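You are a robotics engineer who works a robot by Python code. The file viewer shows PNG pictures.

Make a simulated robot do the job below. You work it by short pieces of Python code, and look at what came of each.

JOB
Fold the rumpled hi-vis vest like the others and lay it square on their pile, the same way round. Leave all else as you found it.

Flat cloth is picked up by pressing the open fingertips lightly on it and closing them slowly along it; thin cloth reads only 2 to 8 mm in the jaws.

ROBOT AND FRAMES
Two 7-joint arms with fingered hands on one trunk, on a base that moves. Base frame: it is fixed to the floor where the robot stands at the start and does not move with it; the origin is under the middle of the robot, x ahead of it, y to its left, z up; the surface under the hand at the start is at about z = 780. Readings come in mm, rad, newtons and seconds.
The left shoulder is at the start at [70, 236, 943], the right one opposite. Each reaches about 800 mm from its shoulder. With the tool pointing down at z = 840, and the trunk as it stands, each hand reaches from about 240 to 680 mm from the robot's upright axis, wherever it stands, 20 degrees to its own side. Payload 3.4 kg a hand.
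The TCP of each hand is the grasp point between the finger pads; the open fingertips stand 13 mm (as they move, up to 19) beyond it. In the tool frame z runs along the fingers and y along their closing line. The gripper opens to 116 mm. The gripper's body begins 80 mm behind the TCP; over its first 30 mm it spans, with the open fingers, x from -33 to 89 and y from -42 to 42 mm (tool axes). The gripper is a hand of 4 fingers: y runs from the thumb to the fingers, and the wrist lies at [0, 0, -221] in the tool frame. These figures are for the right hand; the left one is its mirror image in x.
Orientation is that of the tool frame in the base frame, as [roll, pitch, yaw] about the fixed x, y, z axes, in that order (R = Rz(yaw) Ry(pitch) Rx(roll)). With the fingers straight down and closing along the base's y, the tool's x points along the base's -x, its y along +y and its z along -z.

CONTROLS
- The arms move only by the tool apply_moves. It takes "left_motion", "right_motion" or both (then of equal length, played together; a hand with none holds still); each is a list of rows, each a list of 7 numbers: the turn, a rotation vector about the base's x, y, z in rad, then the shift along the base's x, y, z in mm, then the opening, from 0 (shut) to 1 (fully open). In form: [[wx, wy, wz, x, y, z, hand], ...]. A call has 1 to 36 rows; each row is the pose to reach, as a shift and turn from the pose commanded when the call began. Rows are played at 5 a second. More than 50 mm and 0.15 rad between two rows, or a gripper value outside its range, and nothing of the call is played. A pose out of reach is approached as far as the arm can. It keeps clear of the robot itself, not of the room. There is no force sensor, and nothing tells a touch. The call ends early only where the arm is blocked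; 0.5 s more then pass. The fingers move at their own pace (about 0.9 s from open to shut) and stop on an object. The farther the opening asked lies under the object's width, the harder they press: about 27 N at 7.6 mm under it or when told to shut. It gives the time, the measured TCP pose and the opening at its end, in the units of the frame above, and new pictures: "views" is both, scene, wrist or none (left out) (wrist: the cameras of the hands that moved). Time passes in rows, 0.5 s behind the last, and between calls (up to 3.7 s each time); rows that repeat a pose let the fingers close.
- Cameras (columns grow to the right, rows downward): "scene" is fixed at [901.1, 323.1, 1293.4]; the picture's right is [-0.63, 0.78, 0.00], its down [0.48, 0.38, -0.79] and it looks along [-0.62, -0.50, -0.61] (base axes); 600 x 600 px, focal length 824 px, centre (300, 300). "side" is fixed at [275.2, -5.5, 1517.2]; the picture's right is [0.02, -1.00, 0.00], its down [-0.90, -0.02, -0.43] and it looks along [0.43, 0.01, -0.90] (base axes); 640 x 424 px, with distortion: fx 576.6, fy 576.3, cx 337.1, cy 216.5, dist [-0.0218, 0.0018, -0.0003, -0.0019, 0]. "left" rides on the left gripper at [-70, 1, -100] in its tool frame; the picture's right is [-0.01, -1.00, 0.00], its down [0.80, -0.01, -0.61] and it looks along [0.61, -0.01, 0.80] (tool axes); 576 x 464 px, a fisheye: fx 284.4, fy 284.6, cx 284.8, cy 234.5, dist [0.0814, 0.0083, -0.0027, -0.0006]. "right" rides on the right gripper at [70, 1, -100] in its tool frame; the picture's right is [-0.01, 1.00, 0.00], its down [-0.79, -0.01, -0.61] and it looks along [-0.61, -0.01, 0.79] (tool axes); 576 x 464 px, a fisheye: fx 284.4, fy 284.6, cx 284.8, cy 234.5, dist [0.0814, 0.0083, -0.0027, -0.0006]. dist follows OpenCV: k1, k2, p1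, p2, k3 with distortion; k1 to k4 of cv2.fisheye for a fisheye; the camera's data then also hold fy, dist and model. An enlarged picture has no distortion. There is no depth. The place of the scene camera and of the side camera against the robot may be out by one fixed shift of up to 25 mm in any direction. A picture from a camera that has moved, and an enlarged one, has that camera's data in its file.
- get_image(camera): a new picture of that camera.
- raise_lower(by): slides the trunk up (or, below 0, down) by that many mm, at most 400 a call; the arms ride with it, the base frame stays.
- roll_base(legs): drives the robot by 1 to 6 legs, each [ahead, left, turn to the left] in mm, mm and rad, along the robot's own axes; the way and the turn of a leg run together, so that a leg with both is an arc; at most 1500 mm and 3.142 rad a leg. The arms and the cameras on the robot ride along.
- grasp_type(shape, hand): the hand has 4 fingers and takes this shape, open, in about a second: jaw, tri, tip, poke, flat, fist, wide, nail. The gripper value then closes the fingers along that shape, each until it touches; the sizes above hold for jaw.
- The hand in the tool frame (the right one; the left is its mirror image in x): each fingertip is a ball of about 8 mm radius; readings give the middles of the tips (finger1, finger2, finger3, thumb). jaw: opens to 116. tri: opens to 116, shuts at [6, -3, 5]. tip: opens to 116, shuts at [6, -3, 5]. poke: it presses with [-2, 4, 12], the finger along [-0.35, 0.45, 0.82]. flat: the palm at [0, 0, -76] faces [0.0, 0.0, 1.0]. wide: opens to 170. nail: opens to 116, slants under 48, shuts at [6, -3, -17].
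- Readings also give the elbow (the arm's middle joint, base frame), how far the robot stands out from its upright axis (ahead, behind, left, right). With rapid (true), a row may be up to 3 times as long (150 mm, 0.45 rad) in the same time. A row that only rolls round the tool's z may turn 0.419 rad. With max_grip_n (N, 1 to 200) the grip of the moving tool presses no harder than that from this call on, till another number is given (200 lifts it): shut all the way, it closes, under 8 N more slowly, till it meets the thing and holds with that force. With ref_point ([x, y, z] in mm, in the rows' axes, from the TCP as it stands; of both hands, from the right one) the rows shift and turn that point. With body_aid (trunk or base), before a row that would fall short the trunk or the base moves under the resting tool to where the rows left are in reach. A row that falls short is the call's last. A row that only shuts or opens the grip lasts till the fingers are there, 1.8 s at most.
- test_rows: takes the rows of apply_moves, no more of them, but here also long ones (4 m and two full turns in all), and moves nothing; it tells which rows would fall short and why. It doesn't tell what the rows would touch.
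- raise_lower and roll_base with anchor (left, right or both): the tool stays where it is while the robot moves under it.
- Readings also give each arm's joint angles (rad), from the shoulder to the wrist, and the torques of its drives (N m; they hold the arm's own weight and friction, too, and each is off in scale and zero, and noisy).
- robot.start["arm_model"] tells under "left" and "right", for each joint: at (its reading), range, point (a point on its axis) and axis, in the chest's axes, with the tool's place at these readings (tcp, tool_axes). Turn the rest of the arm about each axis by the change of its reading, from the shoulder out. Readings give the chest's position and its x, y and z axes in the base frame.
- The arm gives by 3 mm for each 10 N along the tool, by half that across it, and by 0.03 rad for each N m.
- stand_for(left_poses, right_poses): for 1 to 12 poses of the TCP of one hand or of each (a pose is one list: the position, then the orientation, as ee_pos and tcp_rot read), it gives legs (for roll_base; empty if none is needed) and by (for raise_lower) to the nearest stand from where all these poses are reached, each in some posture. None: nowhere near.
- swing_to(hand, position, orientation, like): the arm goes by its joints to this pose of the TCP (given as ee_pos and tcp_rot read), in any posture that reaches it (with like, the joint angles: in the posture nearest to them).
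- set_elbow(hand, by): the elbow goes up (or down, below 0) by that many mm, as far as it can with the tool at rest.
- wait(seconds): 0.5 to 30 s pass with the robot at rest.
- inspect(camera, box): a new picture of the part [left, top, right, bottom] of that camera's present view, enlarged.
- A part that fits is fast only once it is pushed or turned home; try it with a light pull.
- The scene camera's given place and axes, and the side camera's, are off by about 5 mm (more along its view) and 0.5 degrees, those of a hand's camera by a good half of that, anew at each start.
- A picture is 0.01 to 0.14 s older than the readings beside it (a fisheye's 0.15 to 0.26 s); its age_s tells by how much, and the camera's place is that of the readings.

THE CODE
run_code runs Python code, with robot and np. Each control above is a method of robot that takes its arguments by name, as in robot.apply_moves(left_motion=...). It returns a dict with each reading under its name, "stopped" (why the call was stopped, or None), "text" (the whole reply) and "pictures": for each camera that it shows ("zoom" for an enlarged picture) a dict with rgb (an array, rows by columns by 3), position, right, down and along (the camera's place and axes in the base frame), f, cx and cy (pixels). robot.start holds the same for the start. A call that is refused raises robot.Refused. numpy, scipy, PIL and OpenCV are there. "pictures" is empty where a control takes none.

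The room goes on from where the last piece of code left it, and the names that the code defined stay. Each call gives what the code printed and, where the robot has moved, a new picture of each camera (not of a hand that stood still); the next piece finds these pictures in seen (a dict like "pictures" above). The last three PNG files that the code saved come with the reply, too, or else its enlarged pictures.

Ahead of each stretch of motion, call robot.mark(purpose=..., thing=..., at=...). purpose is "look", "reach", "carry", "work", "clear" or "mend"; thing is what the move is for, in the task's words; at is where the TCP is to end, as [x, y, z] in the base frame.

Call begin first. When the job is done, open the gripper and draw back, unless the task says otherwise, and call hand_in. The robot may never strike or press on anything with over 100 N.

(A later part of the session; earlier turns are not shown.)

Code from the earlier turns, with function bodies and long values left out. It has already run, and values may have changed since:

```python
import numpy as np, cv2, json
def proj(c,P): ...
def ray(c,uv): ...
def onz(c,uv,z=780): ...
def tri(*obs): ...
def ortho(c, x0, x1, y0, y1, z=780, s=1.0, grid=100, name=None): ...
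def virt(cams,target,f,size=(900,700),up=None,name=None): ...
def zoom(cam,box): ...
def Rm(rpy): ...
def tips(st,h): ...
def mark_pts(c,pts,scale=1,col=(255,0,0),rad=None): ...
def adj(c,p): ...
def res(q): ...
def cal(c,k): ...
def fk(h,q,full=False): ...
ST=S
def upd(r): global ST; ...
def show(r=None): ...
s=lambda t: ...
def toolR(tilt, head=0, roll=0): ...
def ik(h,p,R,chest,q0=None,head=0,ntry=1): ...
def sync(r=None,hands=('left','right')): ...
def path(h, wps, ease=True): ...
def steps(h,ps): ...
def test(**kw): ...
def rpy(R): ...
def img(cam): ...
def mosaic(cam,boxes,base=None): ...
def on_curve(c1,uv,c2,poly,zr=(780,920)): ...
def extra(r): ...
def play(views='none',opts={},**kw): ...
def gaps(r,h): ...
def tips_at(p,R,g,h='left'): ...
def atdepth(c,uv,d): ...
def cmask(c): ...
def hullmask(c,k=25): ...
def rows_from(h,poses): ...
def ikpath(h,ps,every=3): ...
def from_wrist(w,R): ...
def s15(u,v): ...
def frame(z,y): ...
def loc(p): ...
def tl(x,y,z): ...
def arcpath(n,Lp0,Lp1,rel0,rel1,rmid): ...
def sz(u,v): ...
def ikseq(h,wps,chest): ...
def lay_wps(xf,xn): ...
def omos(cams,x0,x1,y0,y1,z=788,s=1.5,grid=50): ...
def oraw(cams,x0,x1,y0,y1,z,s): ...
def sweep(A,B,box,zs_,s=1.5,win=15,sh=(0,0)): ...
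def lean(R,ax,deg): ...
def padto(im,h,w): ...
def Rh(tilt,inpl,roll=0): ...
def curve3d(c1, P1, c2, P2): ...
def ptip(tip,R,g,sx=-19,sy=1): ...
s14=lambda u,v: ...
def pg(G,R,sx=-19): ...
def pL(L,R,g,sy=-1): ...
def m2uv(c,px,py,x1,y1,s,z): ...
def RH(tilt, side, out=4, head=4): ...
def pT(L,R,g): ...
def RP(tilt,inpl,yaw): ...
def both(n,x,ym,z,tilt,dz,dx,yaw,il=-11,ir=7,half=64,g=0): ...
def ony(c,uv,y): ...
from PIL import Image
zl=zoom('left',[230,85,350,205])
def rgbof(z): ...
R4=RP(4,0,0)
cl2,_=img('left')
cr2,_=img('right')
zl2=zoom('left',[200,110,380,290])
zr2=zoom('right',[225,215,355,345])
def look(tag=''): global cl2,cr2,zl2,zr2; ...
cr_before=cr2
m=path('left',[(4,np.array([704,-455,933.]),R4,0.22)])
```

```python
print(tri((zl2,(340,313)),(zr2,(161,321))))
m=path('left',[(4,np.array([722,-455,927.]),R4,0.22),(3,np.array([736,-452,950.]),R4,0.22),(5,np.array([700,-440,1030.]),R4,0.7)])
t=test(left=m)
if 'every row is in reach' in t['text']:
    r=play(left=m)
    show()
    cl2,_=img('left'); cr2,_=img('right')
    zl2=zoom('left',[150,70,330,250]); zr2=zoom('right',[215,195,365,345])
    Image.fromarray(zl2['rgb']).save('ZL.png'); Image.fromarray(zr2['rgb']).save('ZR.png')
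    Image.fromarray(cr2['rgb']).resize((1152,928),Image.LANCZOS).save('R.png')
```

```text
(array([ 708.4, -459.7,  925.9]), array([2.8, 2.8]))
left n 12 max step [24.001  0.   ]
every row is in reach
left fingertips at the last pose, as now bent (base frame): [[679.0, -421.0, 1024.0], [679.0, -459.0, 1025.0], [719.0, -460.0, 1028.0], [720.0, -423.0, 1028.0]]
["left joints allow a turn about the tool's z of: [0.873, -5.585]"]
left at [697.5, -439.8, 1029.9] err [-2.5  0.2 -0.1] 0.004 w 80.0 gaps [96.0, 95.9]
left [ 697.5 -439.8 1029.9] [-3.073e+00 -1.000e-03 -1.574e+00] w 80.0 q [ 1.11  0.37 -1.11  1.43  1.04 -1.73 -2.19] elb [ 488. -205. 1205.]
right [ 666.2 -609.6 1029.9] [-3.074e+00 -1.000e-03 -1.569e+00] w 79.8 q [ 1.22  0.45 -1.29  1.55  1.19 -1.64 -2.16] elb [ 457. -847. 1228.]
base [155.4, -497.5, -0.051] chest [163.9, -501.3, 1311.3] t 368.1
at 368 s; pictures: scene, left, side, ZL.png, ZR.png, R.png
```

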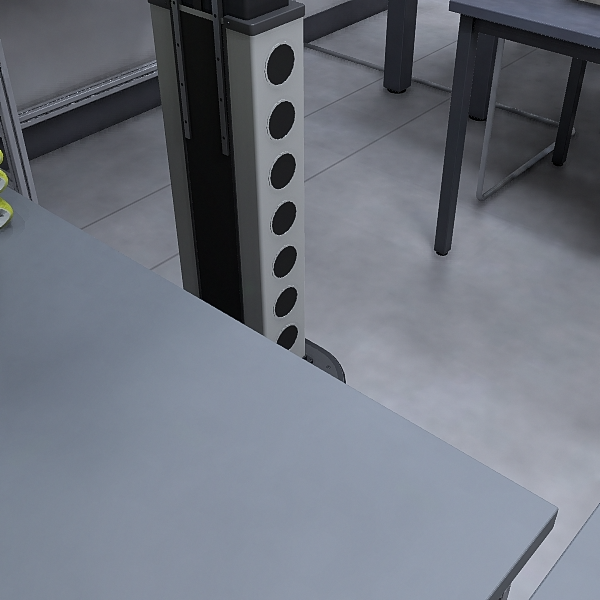

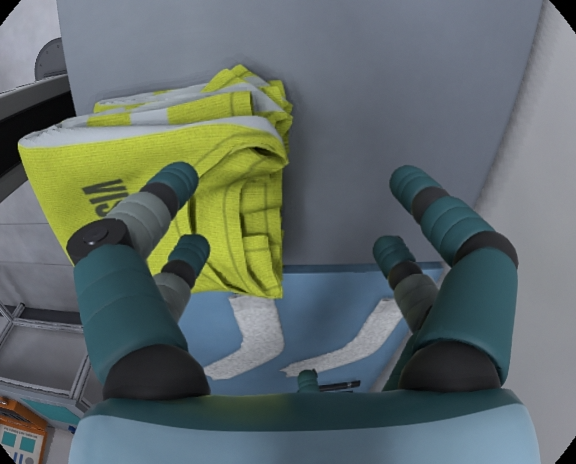

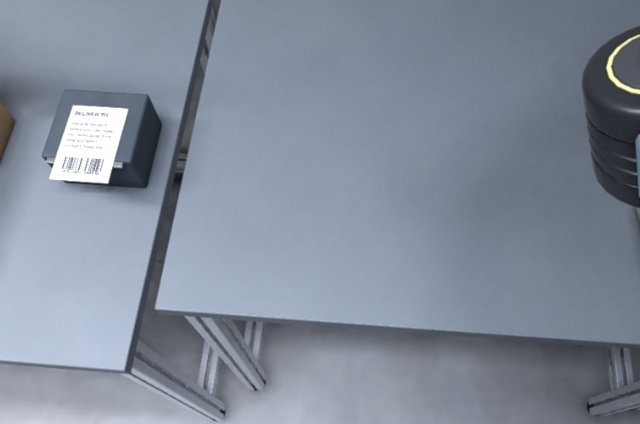

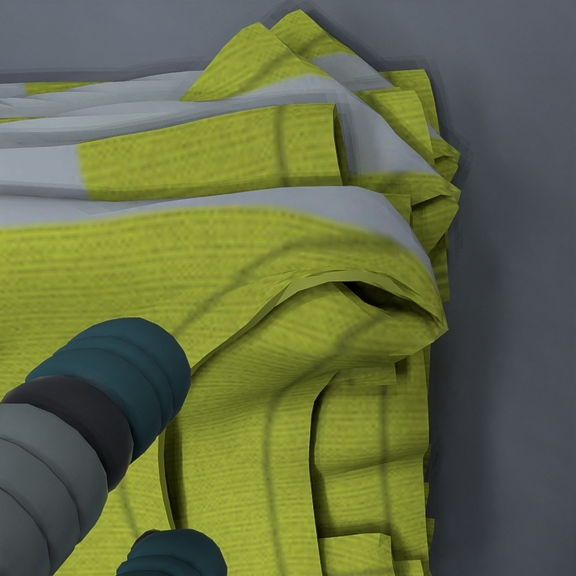

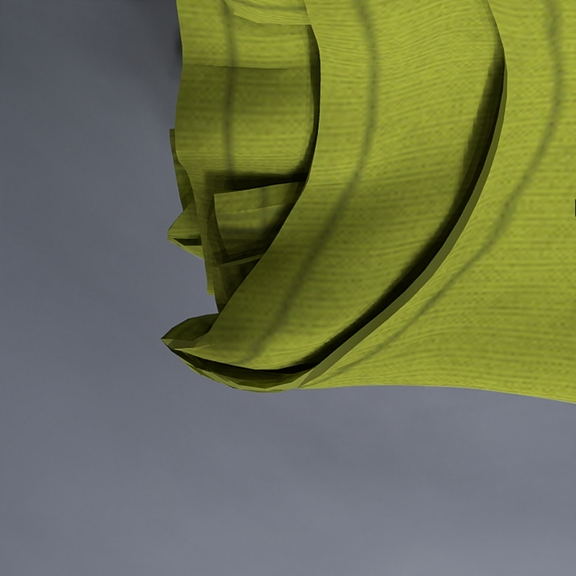

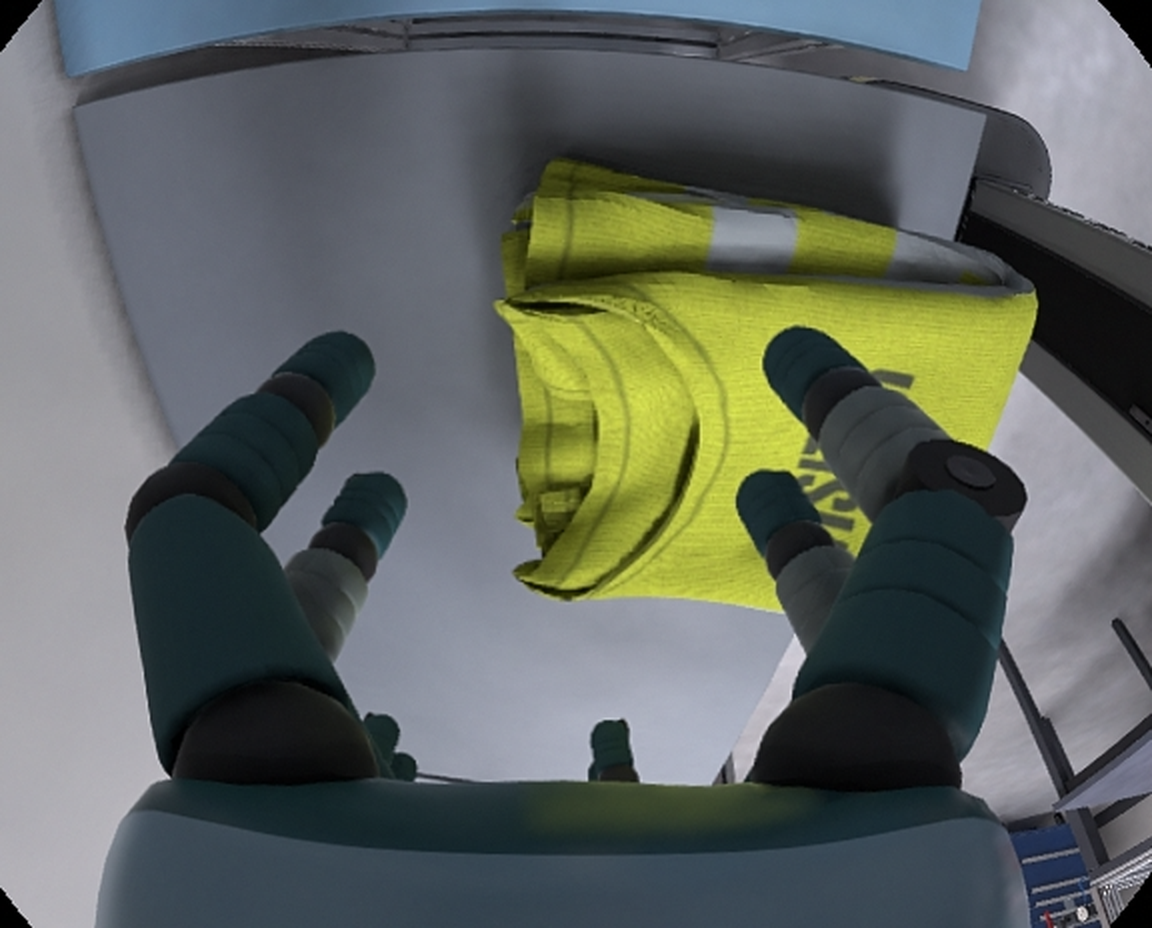

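```python
print('left tip',tri((zl2,(446,328)),(zr2,(161,340))))
o=omos([cl2],430,760,-680,-370,z=918,s=2.5,grid=50)
o2=omos([cr2],430,760,-680,-370,z=918,s=2.5,grid=50)
print(type(o))
def topil(o):
    return o if isinstance(o,Image.Image) else Image.fromarray(np.asarray(o).astype('uint8'))
topil(o).save('o1.png'); topil(o2).save('o2.png')
Image.fromarray(cl2['rgb']).resize((1152,928),Image.LANCZOS).save('L.png')
```

```text
left tip (array([ 706.3, -455.7,  929.3]), array([1., 1.]))
<class 'numpy.ndarray'>
at 368 s; pictures: o1.png, o2.png, L.png
```

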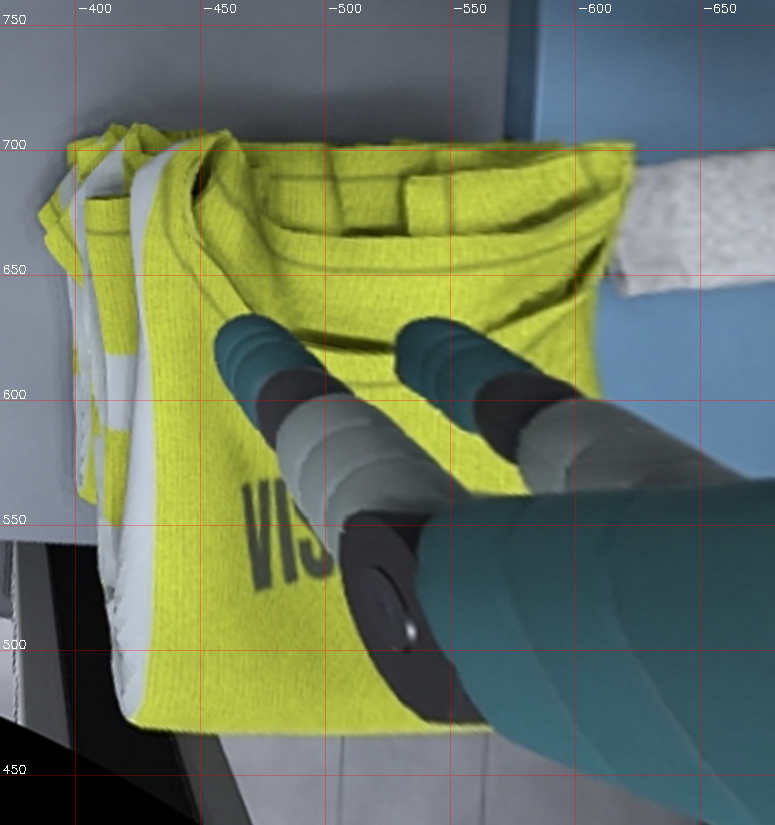

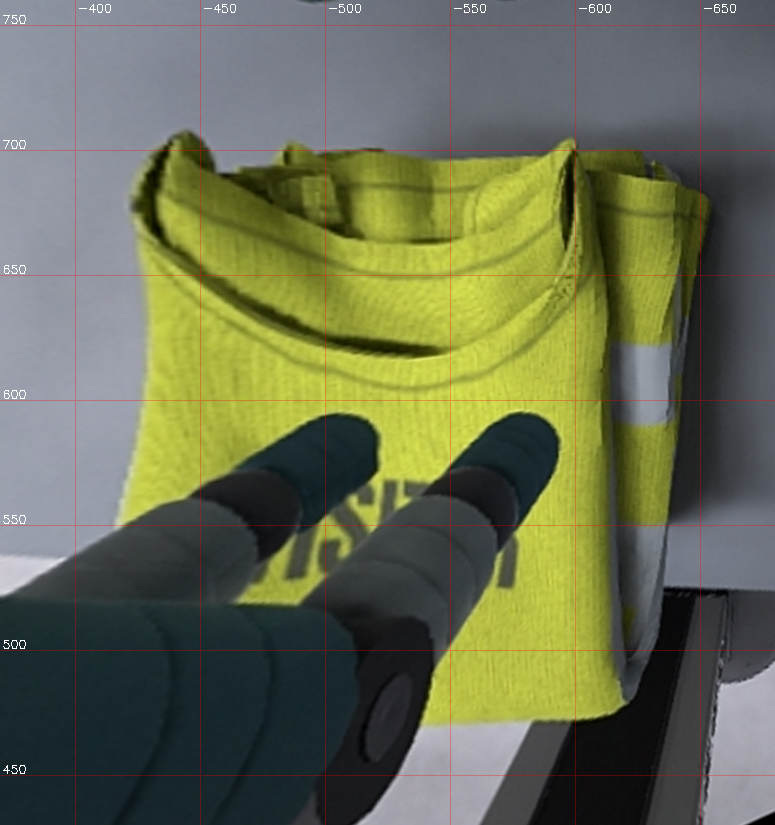

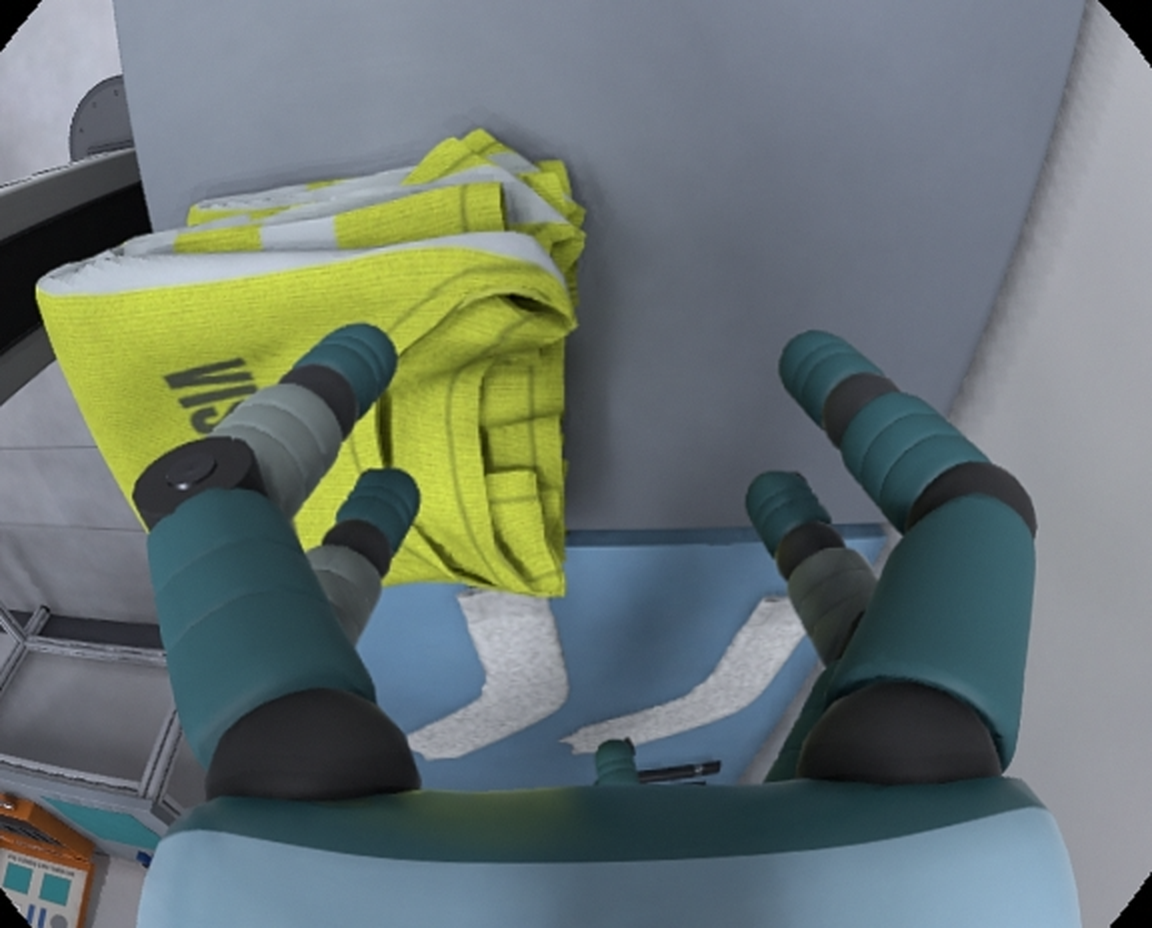

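```python
robot.mark(purpose='clear',thing='folded hi-vis vest on the pile',at=[560,-330,1100])
ml=path('left',[(7,np.array([560,-330,1100.]),R4,1.0)])
mr=path('right',[(7,np.array([550,-700,1100.]),R4,1.0)])
t=test(left=ml,right=mr)
print(t['text'])
```

```text
left n 7 max step [40.716  0.   ]
right n 7 max step [34.466  0.   ]
every row is in reach
left fingertips at the last pose, as now bent (base frame): [[512.0, -311.0, 1092.0], [512.0, -349.0, 1092.0], [607.0, -350.0, 1099.0], [607.0, -313.0, 1100.0]]
right fingertips at the last pose, as now bent (base frame): [[502.0, -719.0, 1093.0], [502.0, -681.0, 1094.0], [598.0, -681.0, 1099.0], [598.0, -719.0, 1099.0]]
every row is in reach
left fingertips at the last pose, as now bent (base frame): [[512.0, -311.0, 1092.0], [512.0, -349.0, 1092.0], [607.0, -350.0, 1099.0], [607.0, -313.0, 1100.0]]
right fingertips at the last pose, as now bent (base frame): [[502.0, -719.0, 1093.0], [502.0, -681.0, 1094.0], [598.0, -681.0, 1099.0], [598.0, -719.0, 1099.0]]
at 368 s; pictures: scene, side
```

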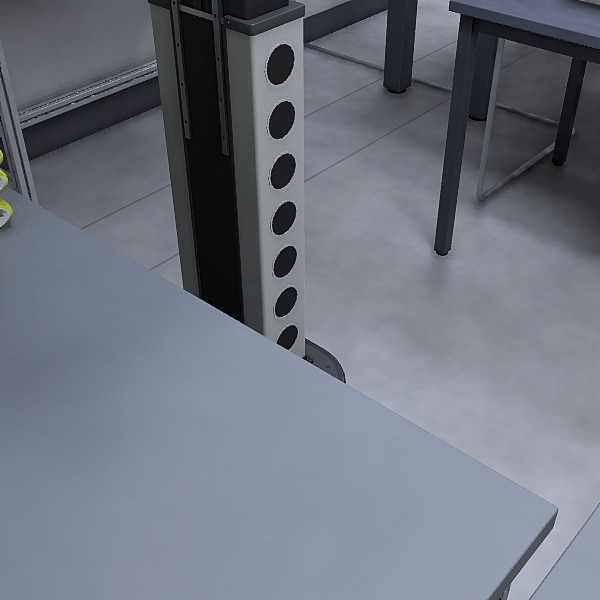

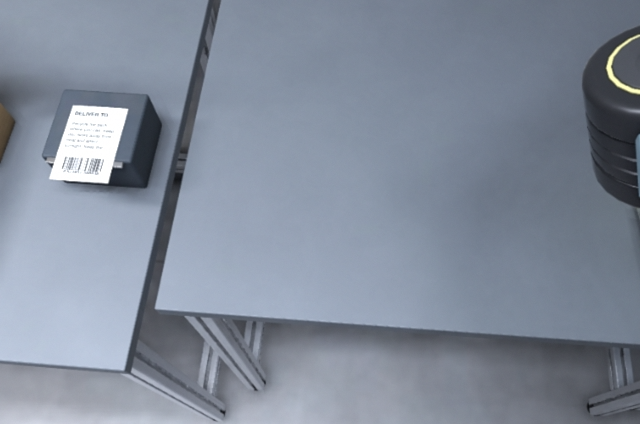

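```python
r=play(left=ml,right=mr)
show()
cl3,_=img('left'); cr3,_=img('right')
zl3=zoom('left',[180,130,420,370]); zr3=zoom('right',[150,130,390,370])
Image.fromarray(zl3['rgb']).save('ZL.png'); Image.fromarray(zr3['rgb']).save('ZR.png')
topil(omos([cl3],430,760,-680,-370,z=920,s=2.5,grid=50)).save('o1.png')
```

```text
["left joints allow a turn about the tool's z of: [1.047, -4.887]", "right joints allow a turn about the tool's z of: [5.061, -0.873]"]
left at [557.8, -329.2, 1098.4] err [-2.2  0.8 -1.6] 0.004 w 115.6 gaps [131.7, 131.5]
right at [551.6, -701.0, 1099.5] err [ 1.6 -1.  -0.5] 0.002 w 115.5 gaps [132.5, 131.2]
left [ 557.8 -329.2 1098.4] [-3.075e+00 -2.000e-03 -1.573e+00] w 115.6 q [ 1.12  0.99 -1.05  2.24  1.39 -1.8  -1.94] elb [ 411.  -62. 1250.]
right [ 551.6 -701.  1099.5] [-3.072e+00 -1.000e-03 -1.569e+00] w 115.5 q [ 1.23  0.95 -1.16  2.19  1.41 -1.76 -2.02] elb [ 381. -959. 1260.]
base [155.5, -497.5, -0.051] chest [164.0, -501.4, 1311.9] t 370.3
at 370 s; pictures: scene, right, left, side, ZL.png, ZR.png, o1.png
```

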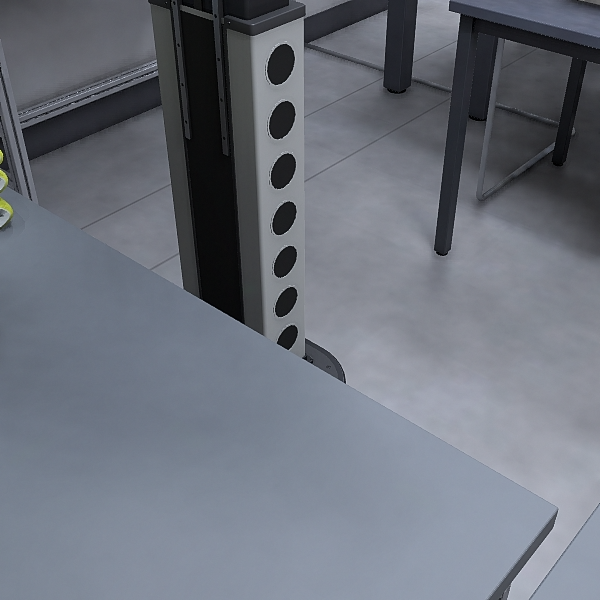

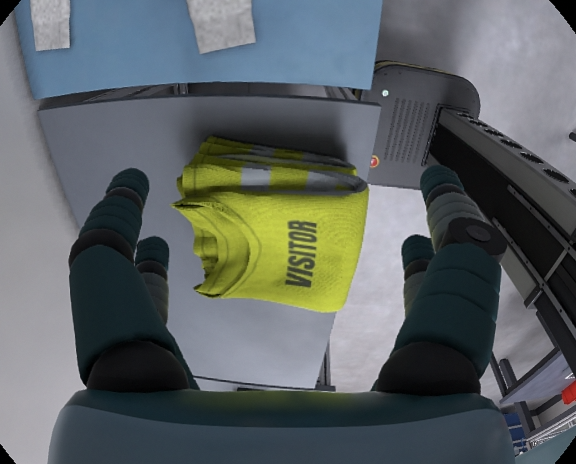

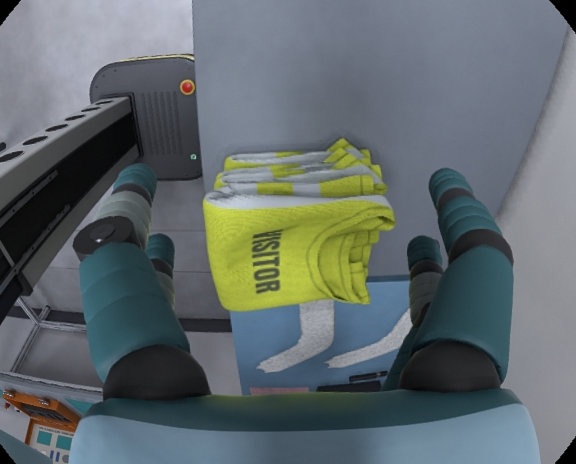

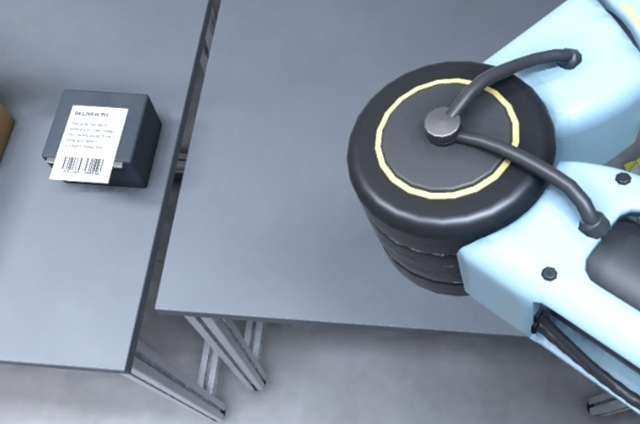

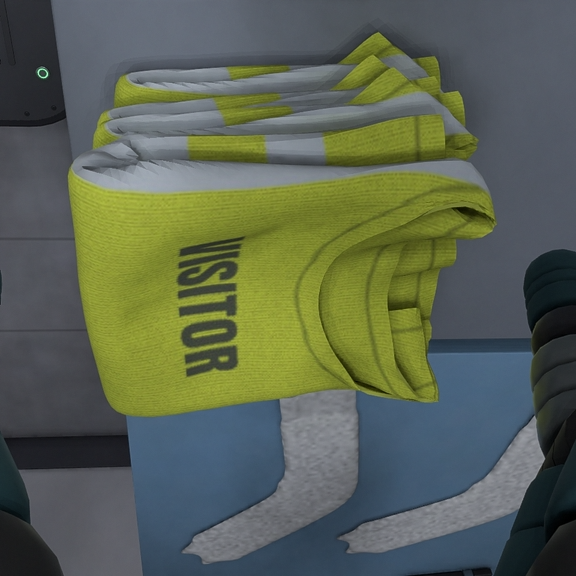

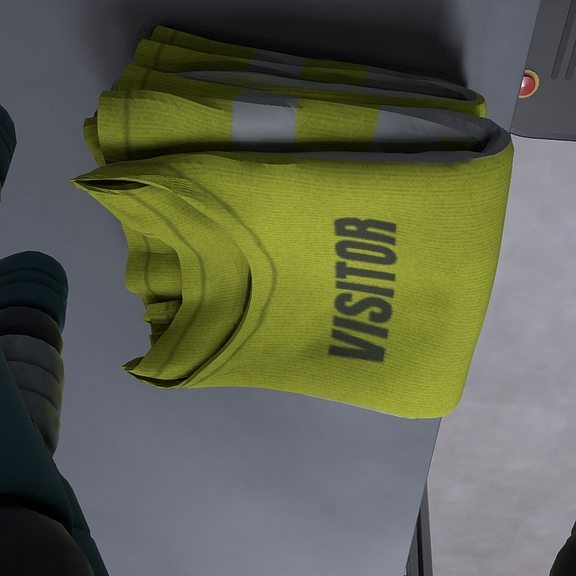

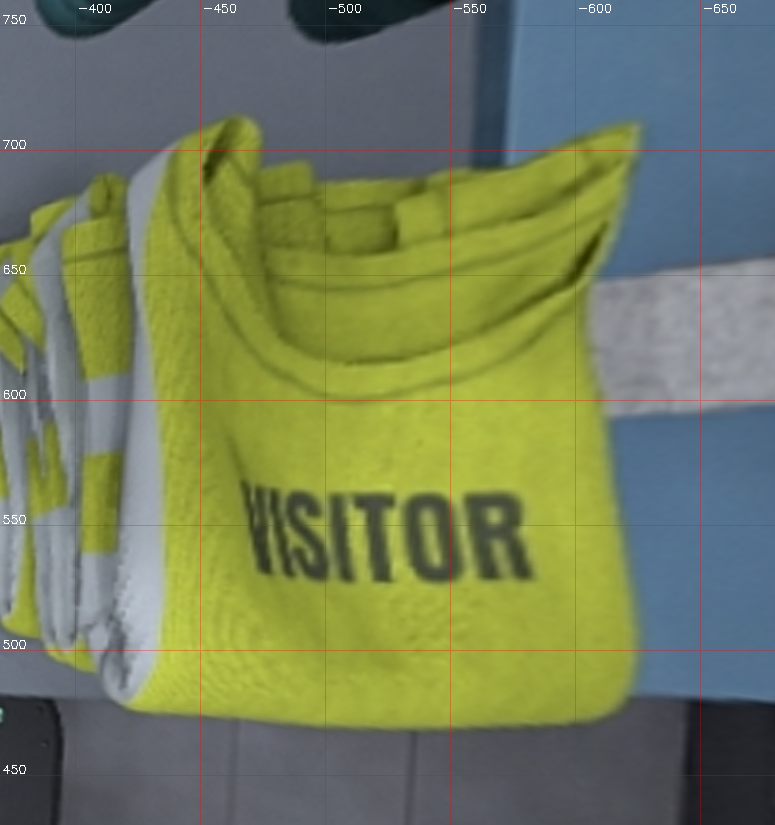

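Request:
hand_in()

```text
Handed in.
```

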